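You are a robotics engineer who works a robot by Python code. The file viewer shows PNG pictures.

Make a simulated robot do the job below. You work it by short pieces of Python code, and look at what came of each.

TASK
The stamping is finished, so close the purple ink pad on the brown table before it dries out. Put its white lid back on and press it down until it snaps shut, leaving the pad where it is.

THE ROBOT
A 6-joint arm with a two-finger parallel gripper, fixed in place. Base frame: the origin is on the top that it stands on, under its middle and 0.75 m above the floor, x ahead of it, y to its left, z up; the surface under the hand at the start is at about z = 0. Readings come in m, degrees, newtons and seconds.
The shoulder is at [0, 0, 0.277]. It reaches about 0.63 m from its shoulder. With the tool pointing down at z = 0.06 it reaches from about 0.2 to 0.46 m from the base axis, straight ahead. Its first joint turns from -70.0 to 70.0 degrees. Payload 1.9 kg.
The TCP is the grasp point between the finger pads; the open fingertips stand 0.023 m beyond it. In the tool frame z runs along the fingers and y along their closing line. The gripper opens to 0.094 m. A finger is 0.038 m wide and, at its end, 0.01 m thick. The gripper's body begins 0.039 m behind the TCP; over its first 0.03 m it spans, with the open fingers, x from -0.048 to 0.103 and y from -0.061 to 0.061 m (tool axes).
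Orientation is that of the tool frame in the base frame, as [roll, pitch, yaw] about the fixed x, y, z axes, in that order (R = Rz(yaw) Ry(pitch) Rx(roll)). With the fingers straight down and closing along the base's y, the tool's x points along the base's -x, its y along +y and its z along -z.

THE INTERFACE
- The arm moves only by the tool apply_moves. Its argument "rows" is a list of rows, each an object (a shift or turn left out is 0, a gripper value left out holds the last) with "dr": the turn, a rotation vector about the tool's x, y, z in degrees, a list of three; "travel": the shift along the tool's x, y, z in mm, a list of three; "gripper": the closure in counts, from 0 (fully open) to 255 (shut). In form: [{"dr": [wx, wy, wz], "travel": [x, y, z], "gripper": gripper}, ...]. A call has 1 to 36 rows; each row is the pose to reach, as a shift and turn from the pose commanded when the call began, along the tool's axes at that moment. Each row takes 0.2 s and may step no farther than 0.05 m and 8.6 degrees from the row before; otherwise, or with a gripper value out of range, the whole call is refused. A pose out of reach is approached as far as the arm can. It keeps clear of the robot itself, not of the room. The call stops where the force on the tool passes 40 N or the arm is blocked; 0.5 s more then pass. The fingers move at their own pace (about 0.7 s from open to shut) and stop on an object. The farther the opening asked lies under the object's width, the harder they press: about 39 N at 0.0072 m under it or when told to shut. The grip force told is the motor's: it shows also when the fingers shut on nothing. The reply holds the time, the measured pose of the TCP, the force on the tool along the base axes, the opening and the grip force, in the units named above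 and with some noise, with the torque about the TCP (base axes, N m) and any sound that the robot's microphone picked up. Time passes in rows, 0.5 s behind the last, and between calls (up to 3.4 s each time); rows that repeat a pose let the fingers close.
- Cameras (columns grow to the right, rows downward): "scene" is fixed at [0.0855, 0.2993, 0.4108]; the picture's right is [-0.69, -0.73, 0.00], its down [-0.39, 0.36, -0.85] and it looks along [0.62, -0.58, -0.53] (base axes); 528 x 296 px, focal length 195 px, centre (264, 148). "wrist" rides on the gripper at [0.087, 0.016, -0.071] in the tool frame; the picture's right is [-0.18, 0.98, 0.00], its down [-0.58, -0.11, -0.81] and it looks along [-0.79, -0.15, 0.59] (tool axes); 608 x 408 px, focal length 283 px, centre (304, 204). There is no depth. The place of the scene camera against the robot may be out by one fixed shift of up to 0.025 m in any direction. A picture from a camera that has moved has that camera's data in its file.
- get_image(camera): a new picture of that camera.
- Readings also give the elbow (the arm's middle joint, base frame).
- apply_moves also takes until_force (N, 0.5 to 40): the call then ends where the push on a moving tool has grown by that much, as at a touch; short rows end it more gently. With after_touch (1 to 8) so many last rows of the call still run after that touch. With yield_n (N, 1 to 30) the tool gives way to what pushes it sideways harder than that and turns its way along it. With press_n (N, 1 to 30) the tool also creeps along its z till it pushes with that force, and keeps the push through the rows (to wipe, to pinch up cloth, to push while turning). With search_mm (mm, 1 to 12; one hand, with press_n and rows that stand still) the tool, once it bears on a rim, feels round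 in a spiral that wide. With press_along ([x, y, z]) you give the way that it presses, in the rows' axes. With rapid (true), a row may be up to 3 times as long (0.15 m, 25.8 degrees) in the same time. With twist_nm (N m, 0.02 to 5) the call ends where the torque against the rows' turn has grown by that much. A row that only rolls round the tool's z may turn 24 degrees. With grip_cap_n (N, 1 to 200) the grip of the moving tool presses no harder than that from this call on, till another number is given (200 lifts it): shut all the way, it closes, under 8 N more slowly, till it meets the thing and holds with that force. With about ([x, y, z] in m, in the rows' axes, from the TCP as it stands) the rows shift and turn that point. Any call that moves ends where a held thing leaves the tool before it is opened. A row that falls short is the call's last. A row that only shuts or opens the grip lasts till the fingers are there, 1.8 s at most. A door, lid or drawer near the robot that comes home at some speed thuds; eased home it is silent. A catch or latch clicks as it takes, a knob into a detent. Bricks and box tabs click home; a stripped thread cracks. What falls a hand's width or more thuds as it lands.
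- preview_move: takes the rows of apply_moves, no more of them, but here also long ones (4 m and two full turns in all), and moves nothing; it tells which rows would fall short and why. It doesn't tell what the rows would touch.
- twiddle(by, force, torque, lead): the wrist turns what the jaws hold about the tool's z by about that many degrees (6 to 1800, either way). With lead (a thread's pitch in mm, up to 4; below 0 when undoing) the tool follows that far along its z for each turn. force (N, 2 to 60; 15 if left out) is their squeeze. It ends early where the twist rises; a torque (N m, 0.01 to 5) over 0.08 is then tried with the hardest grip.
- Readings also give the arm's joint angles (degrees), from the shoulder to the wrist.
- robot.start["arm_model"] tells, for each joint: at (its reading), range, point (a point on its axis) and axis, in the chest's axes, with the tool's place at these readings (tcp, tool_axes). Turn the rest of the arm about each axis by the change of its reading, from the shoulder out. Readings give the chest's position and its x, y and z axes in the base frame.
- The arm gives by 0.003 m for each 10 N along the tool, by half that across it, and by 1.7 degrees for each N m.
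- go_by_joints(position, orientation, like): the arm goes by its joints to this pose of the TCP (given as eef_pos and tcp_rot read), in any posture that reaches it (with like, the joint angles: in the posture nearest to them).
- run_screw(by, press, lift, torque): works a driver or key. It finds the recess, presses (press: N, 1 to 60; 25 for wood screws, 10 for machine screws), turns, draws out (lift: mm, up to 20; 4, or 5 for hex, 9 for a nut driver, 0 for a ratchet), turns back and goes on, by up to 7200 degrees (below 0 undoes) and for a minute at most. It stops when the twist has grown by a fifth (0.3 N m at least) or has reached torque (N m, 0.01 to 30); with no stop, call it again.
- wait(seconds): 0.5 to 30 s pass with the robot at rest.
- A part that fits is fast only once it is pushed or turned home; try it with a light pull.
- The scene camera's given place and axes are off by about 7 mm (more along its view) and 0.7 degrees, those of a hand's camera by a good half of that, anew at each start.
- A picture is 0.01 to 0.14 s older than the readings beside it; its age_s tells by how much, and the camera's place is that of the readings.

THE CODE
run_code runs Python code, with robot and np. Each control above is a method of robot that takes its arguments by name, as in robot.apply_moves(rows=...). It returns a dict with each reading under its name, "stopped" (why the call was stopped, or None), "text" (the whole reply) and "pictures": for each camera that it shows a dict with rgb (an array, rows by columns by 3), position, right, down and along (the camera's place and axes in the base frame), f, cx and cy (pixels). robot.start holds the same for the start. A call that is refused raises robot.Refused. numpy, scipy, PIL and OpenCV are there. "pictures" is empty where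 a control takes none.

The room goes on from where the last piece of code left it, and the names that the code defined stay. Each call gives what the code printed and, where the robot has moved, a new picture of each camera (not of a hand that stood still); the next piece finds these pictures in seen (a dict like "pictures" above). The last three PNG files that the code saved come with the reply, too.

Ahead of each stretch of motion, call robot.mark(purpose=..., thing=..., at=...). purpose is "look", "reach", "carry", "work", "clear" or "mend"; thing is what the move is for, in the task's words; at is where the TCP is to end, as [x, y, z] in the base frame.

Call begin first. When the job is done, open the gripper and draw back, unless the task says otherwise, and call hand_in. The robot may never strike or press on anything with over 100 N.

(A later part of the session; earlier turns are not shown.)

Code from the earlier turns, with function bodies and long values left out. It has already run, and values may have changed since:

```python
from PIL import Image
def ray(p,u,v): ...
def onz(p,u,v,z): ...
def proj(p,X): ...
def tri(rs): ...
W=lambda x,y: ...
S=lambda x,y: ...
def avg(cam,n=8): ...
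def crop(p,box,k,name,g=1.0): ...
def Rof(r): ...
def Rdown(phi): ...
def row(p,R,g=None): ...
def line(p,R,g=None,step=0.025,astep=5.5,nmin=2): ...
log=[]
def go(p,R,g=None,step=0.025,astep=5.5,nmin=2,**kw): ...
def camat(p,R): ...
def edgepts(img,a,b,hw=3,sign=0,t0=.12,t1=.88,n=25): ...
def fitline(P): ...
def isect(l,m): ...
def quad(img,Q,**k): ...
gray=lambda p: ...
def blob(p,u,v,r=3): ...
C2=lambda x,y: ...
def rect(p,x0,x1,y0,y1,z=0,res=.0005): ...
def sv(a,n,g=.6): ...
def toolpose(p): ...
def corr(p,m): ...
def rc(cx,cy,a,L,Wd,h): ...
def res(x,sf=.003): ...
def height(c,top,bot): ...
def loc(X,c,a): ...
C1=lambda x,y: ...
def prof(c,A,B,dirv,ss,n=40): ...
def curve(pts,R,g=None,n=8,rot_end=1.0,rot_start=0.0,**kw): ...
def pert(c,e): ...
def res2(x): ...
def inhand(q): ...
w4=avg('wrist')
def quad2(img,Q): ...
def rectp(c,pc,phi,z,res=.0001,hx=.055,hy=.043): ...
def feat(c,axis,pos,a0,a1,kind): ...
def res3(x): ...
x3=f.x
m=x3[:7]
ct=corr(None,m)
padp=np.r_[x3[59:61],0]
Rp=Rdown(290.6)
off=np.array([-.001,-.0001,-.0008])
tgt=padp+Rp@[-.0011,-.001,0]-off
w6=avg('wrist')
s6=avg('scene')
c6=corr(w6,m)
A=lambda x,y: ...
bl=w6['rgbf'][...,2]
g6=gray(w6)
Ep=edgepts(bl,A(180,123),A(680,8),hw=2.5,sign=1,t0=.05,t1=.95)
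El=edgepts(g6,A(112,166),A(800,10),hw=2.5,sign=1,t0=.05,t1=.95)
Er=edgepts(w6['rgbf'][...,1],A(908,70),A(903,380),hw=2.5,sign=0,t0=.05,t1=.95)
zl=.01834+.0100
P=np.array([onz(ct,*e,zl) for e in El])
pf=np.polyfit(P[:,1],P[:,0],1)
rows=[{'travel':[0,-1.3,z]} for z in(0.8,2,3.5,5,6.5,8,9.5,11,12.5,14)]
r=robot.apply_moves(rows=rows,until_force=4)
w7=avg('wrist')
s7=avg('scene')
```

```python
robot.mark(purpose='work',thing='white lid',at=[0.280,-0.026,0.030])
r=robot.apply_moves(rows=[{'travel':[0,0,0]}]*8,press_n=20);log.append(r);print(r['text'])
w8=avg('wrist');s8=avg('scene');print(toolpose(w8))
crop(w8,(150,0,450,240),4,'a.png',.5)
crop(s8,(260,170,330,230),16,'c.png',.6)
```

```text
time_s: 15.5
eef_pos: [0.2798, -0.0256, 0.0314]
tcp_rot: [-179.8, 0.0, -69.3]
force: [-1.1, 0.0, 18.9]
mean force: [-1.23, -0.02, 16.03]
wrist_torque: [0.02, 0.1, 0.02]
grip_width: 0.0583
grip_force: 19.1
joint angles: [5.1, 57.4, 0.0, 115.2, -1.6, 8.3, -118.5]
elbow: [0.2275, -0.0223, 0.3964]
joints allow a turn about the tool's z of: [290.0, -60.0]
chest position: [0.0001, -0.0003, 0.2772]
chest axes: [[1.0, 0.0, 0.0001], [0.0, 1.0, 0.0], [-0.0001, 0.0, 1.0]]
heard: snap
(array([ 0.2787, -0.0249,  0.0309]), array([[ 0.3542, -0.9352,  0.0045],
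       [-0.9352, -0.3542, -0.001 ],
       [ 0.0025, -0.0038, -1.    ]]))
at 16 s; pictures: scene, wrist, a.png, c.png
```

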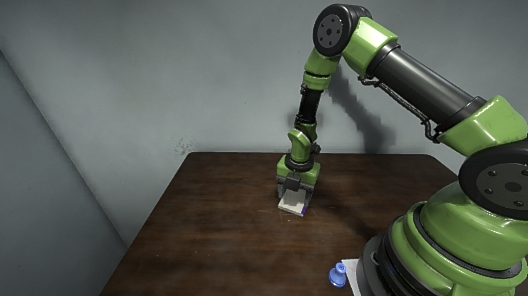

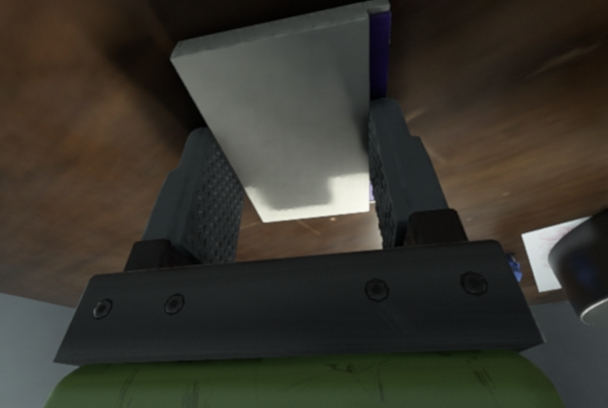

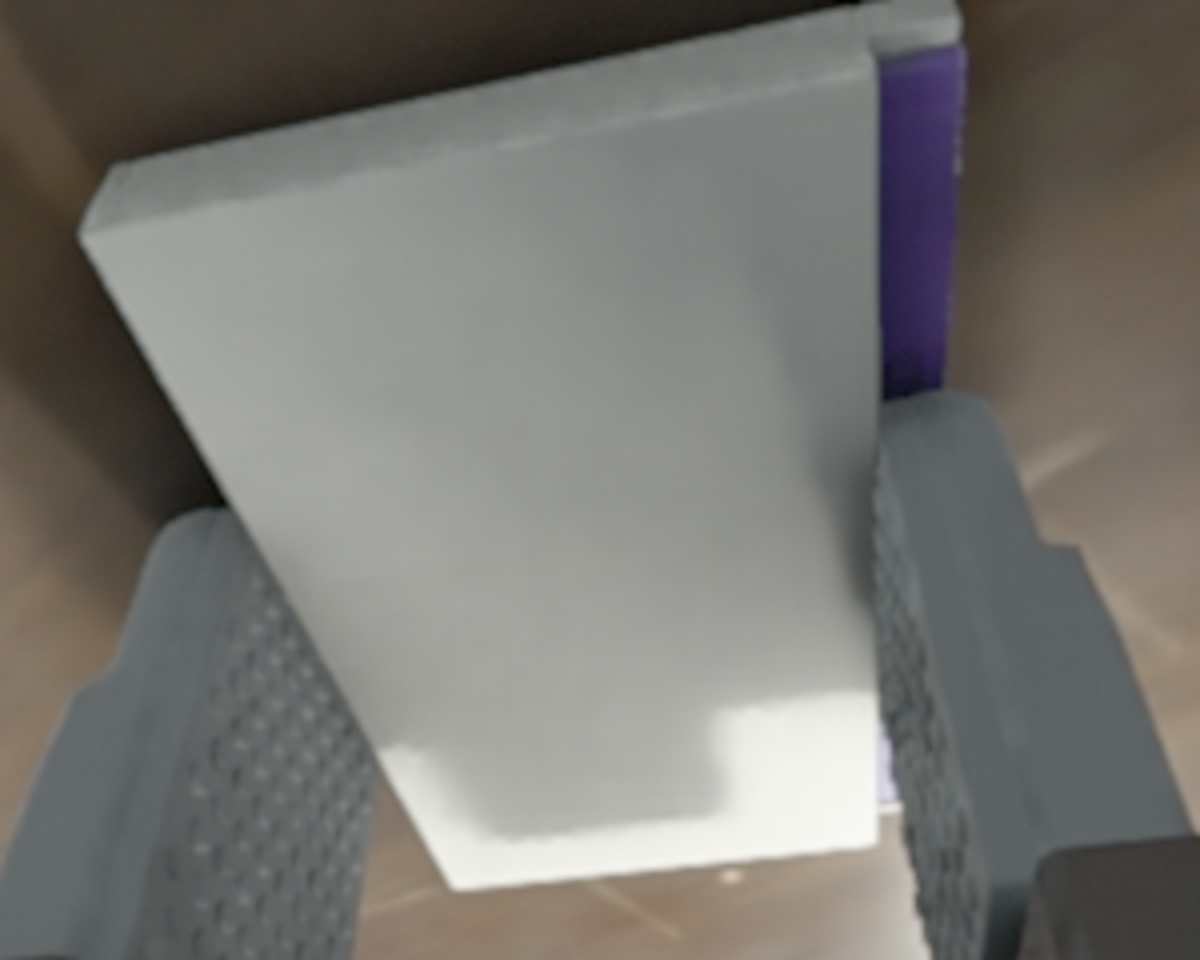

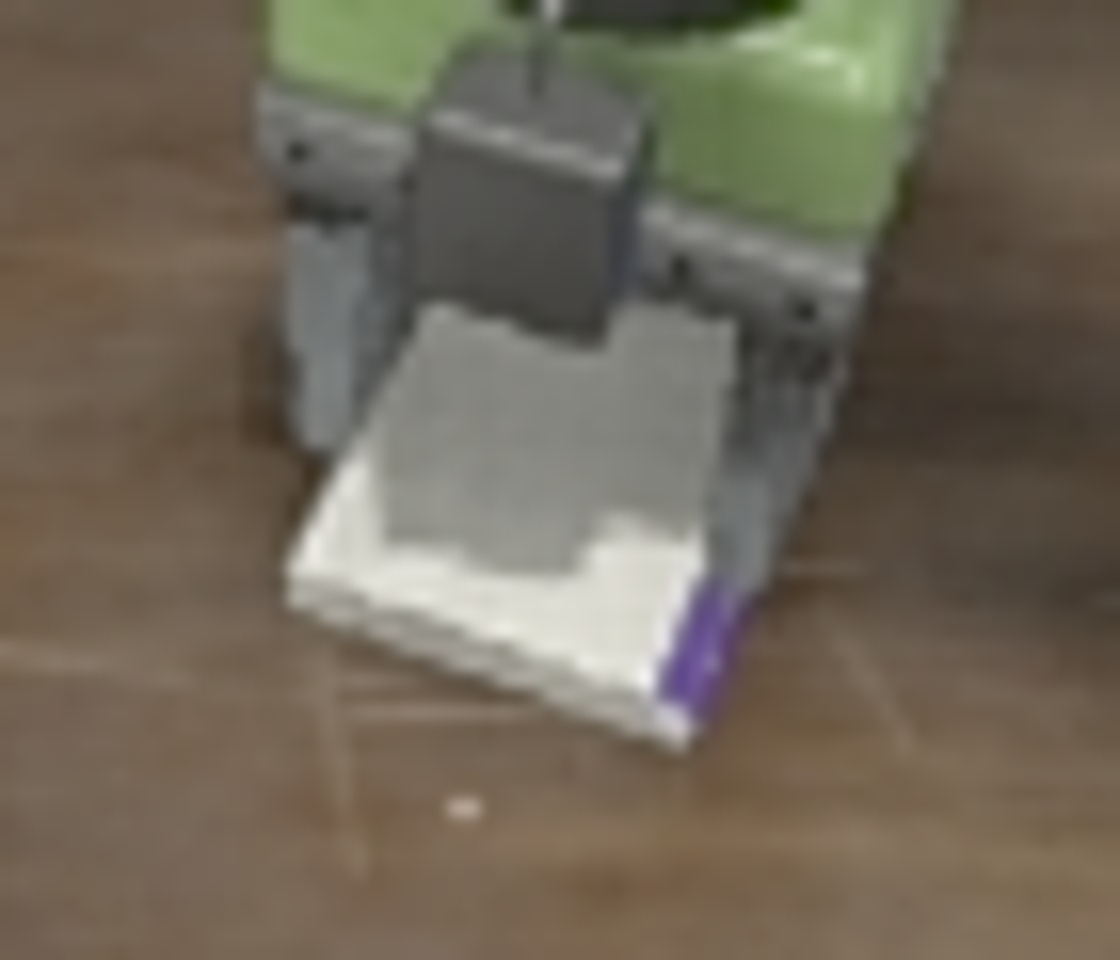

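```python
robot.mark(purpose='work',thing='white lid',at=[0.280,-0.026,0.033])
r=robot.apply_moves(rows=[{'travel':[0,0,-z]} for z in(2.5,5,6.5,7.3,7.3,7.3)]);log.append(r);print(r['text'])
w9=avg('wrist');s9=avg('scene');print(toolpose(w9))
def ledge(p):
    E=edgepts(p['rgbf'][...,2],A(962,70),A(944,330),hw=3,sign=0);l=fitline(E);return -(l[1]*50+l[2])/l[0]
for p in(w7,w8,w9): print(ledge(p),blob(p,332.5,218,r=4))
crop(w9,(150,0,450,240),4,'a.png',.5)
```

```text
time_s: 16.8
eef_pos: [0.2795, -0.0253, 0.0331]
tcp_rot: [-179.7, -0.1, -69.3]
force: [0.4, -0.4, -0.7]
mean force: [0.22, 0.39, -0.27]
wrist_torque: [0.0, 0.03, -0.02]
grip_width: 0.0583
grip_force: 18.4
joint angles: [5.1, 57.1, 0.0, 115.4, -1.8, 8.3, -118.2]
elbow: [0.2289, -0.0182, 0.3956]
joints allow a turn about the tool's z of: [290.0, -60.0]
chest position: [0.0001, -0.0003, 0.2772]
chest axes: [[1.0, 0.0, 0.0], [0.0, 1.0, 0.0], [0.0, 0.0, 1.0]]
(array([ 0.2787, -0.0256,  0.0317]), array([[ 0.354 , -0.9352,  0.0077],
       [-0.9352, -0.354 , -0.0001],
       [ 0.0029, -0.0072, -1.    ]]))
388.05536427204055 [331.432  215.0155]
389.6684881578809 [331.9301 214.8883]
389.70336863026864 [331.8918 214.7483]
at 17 s; pictures: scene, wrist, a.png
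```

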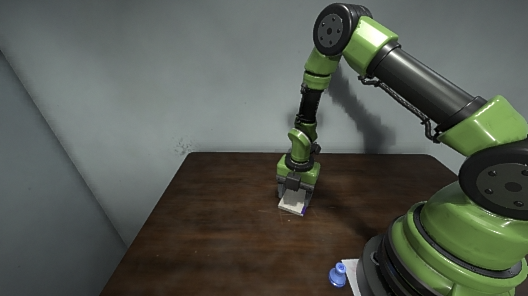

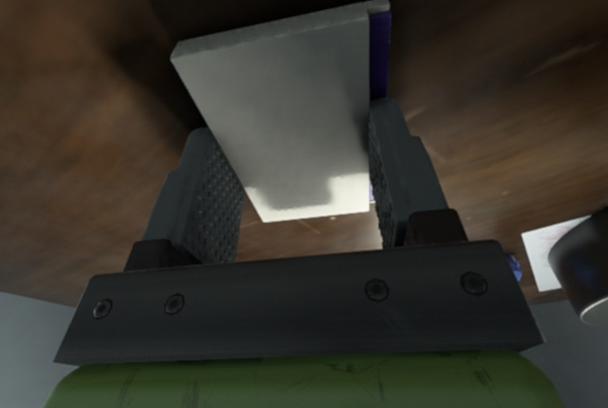

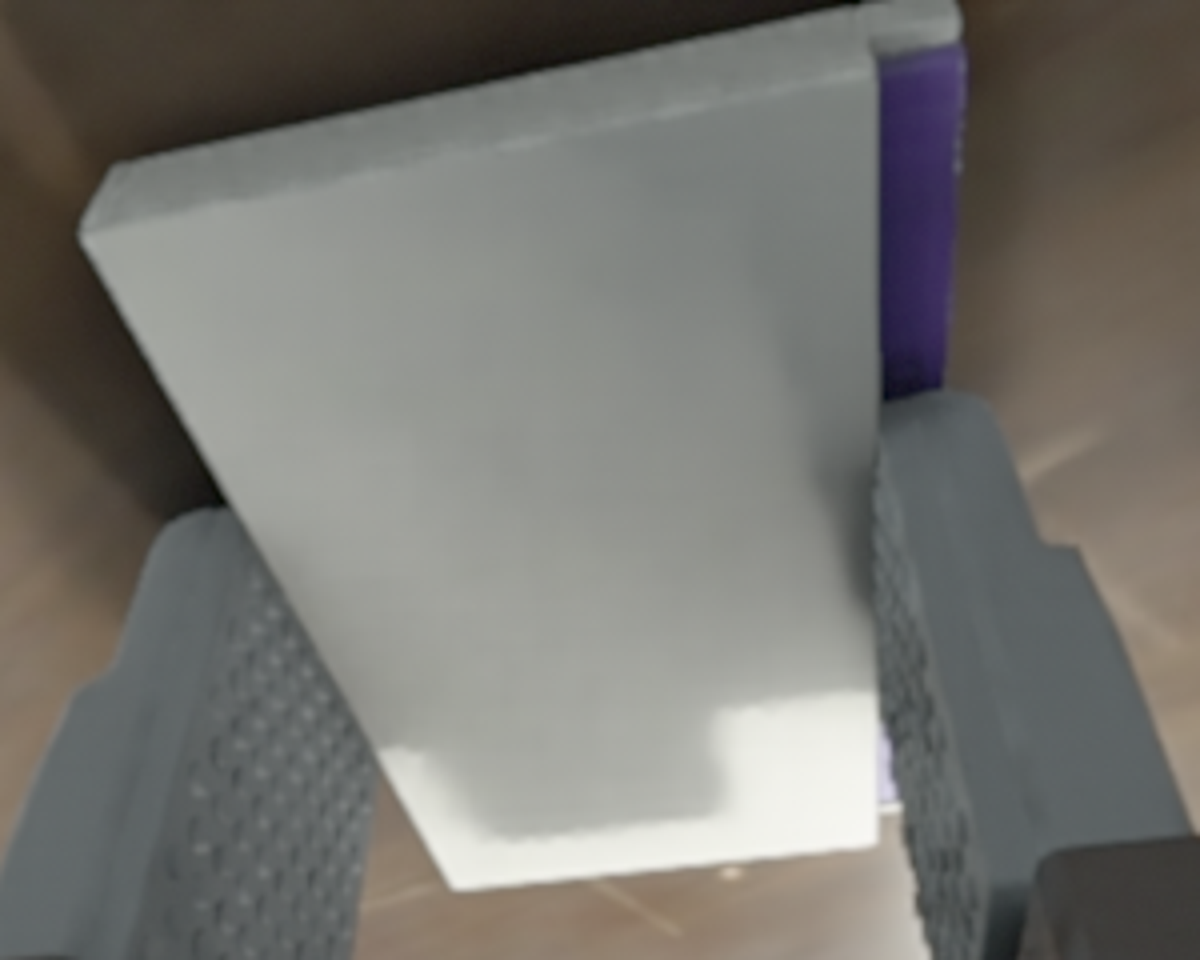

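```python
robot.mark(purpose='clear',thing='white lid',at=[0.279,-0.026,0.13])
rows=[{'travel':[0,0,1.2]},{'travel':[0,0,1.2],'gripper':0}]+[{'travel':[0,0,-z],'gripper':0} for z in(5,20,45,72,92,100)]
r=robot.apply_moves(rows=rows);log.append(r);print(r['text'])
w10=avg('wrist');s10=avg('scene')
crop(w10,(200,0,450,160),5,'a.png',.6)
crop(s10,(260,170,330,230),16,'c.png',.6)
Image.fromarray(rectp(corr(w10,m),padp,290.6,.013)).save('b.png')
```

```text
time_s: 19.1
eef_pos: [0.2795, -0.0234, 0.1316]
tcp_rot: [-179.7, -0.1, -69.3]
force: [-0.3, 0.0, 0.5]
wrist_torque: [0.01, 0.01, -0.01]
grip_width: 0.094
grip_force: 0.2
joint angles: [5.0, 36.0, 0.0, 118.8, -7.3, 28.9, -123.2]
elbow: [0.172, -0.014, 0.472]
joints allow a turn about the tool's z of: [290.0, -50.0]
chest position: [0.0001, -0.0003, 0.2772]
chest axes: [[1.0, 0.0, 0.0], [0.0, 1.0, 0.0], [0.0, 0.0, 1.0]]
at 19 s; pictures: scene, wrist, a.png, c.png, b.png
```

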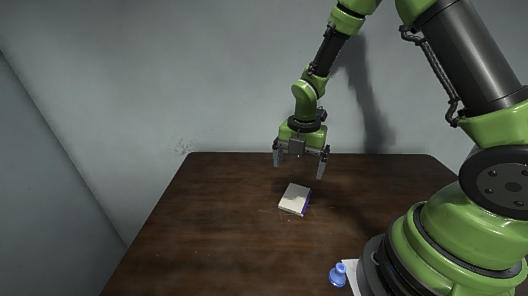

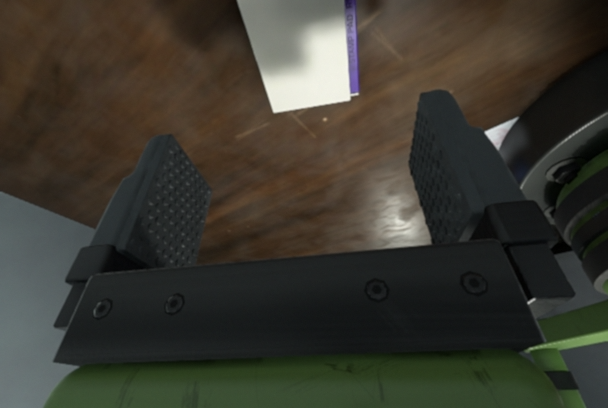

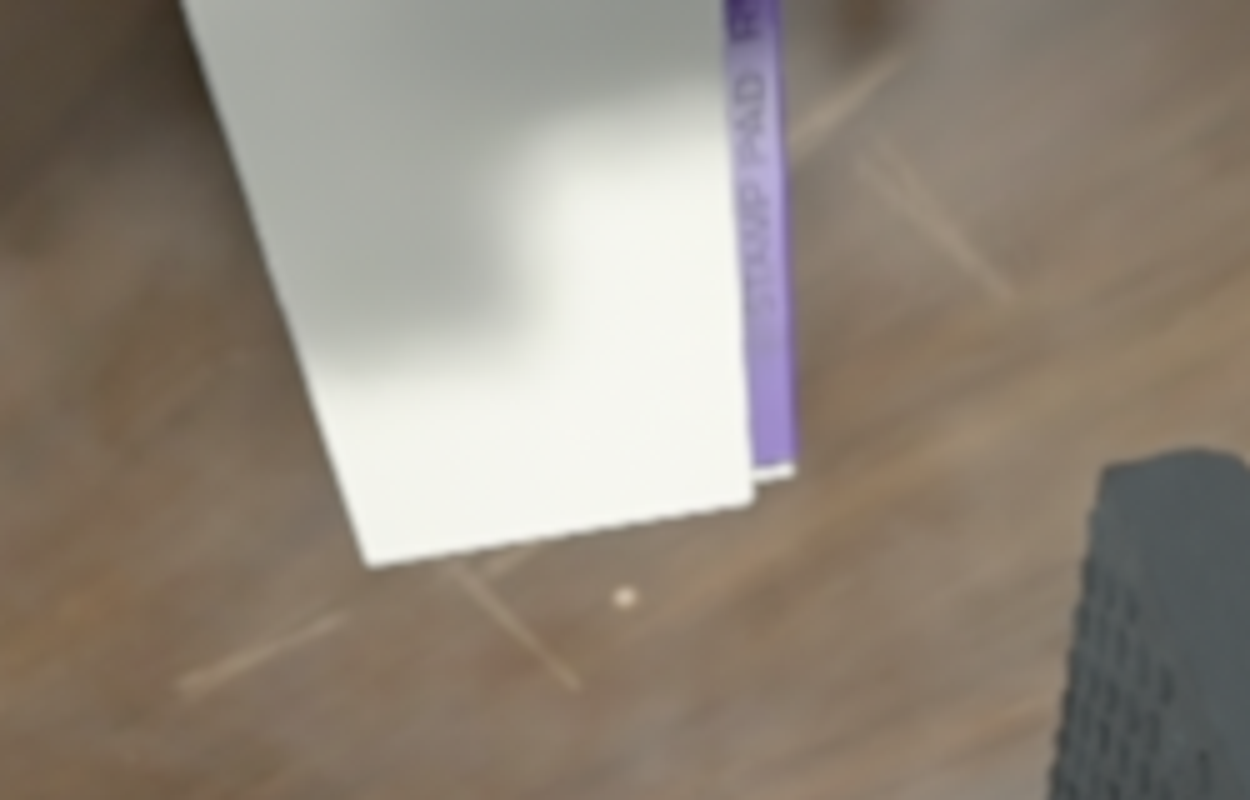

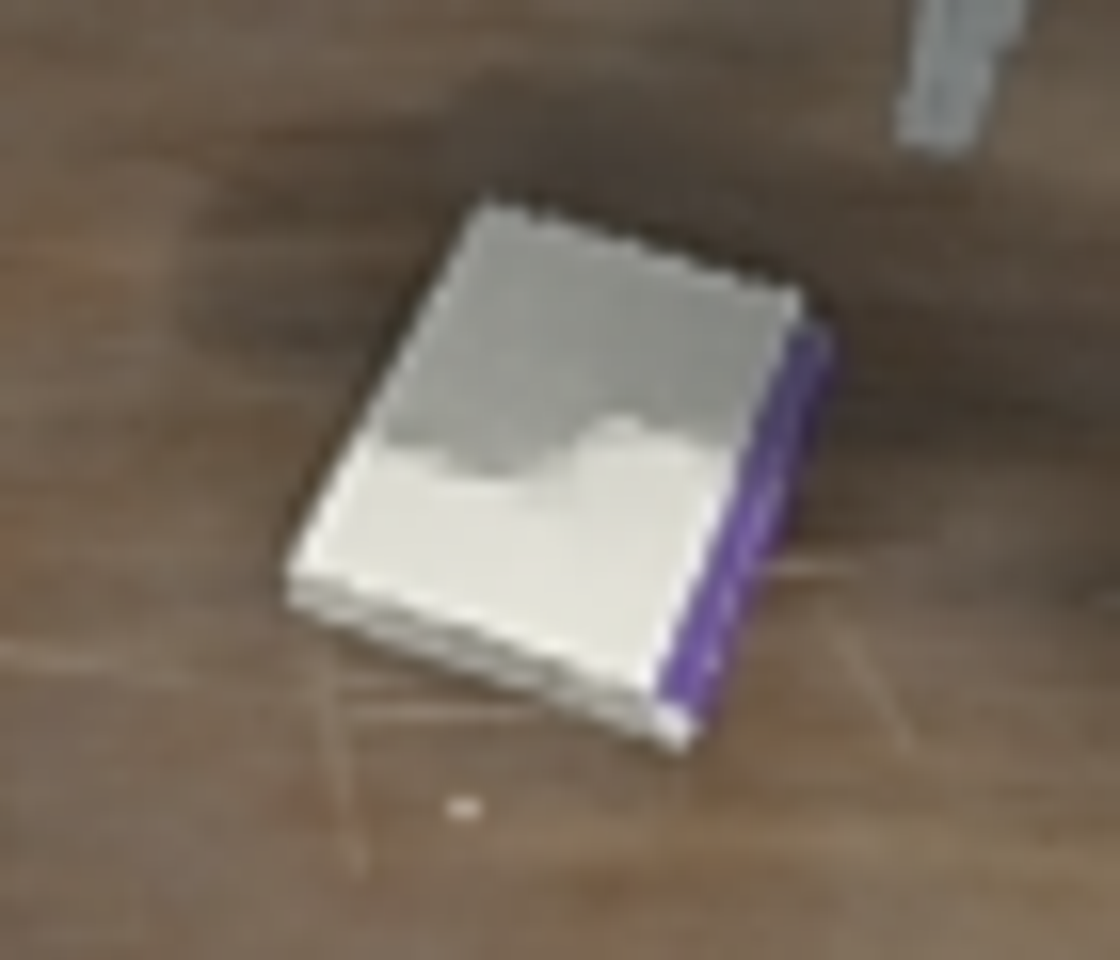

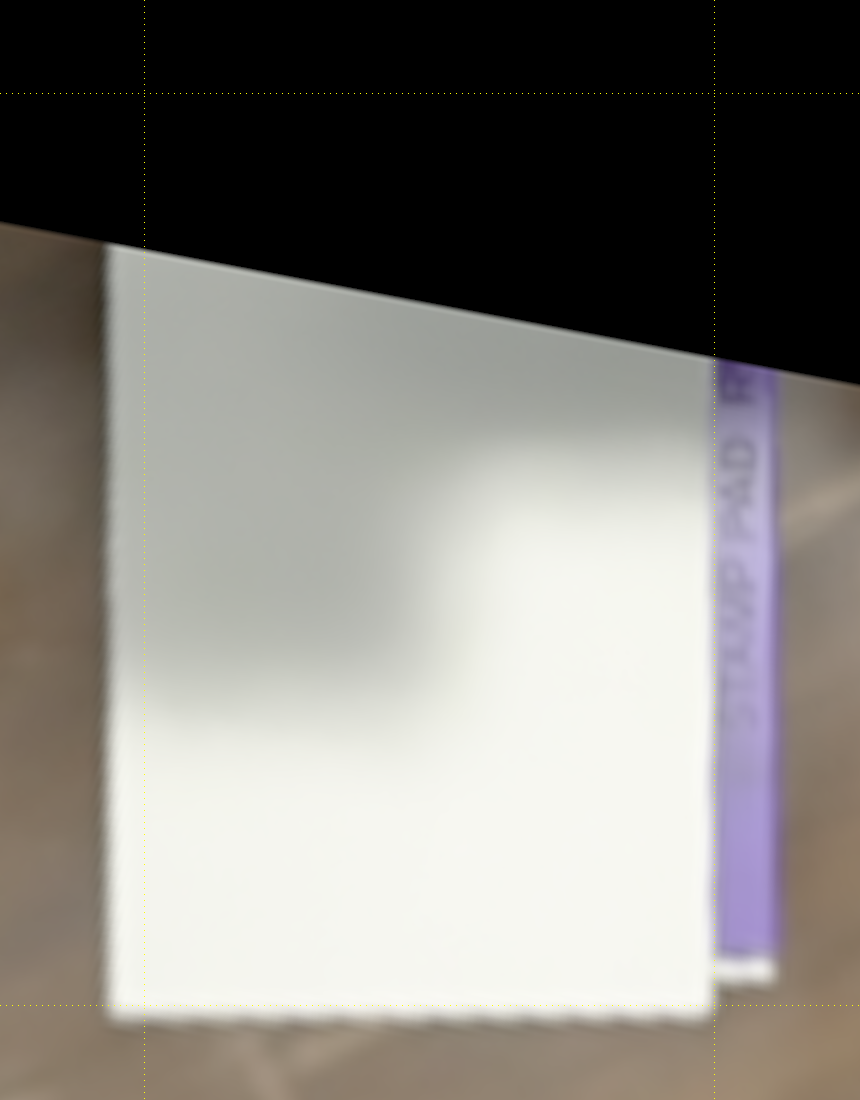

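Request:
hand_in()

```text
Handed in.
```

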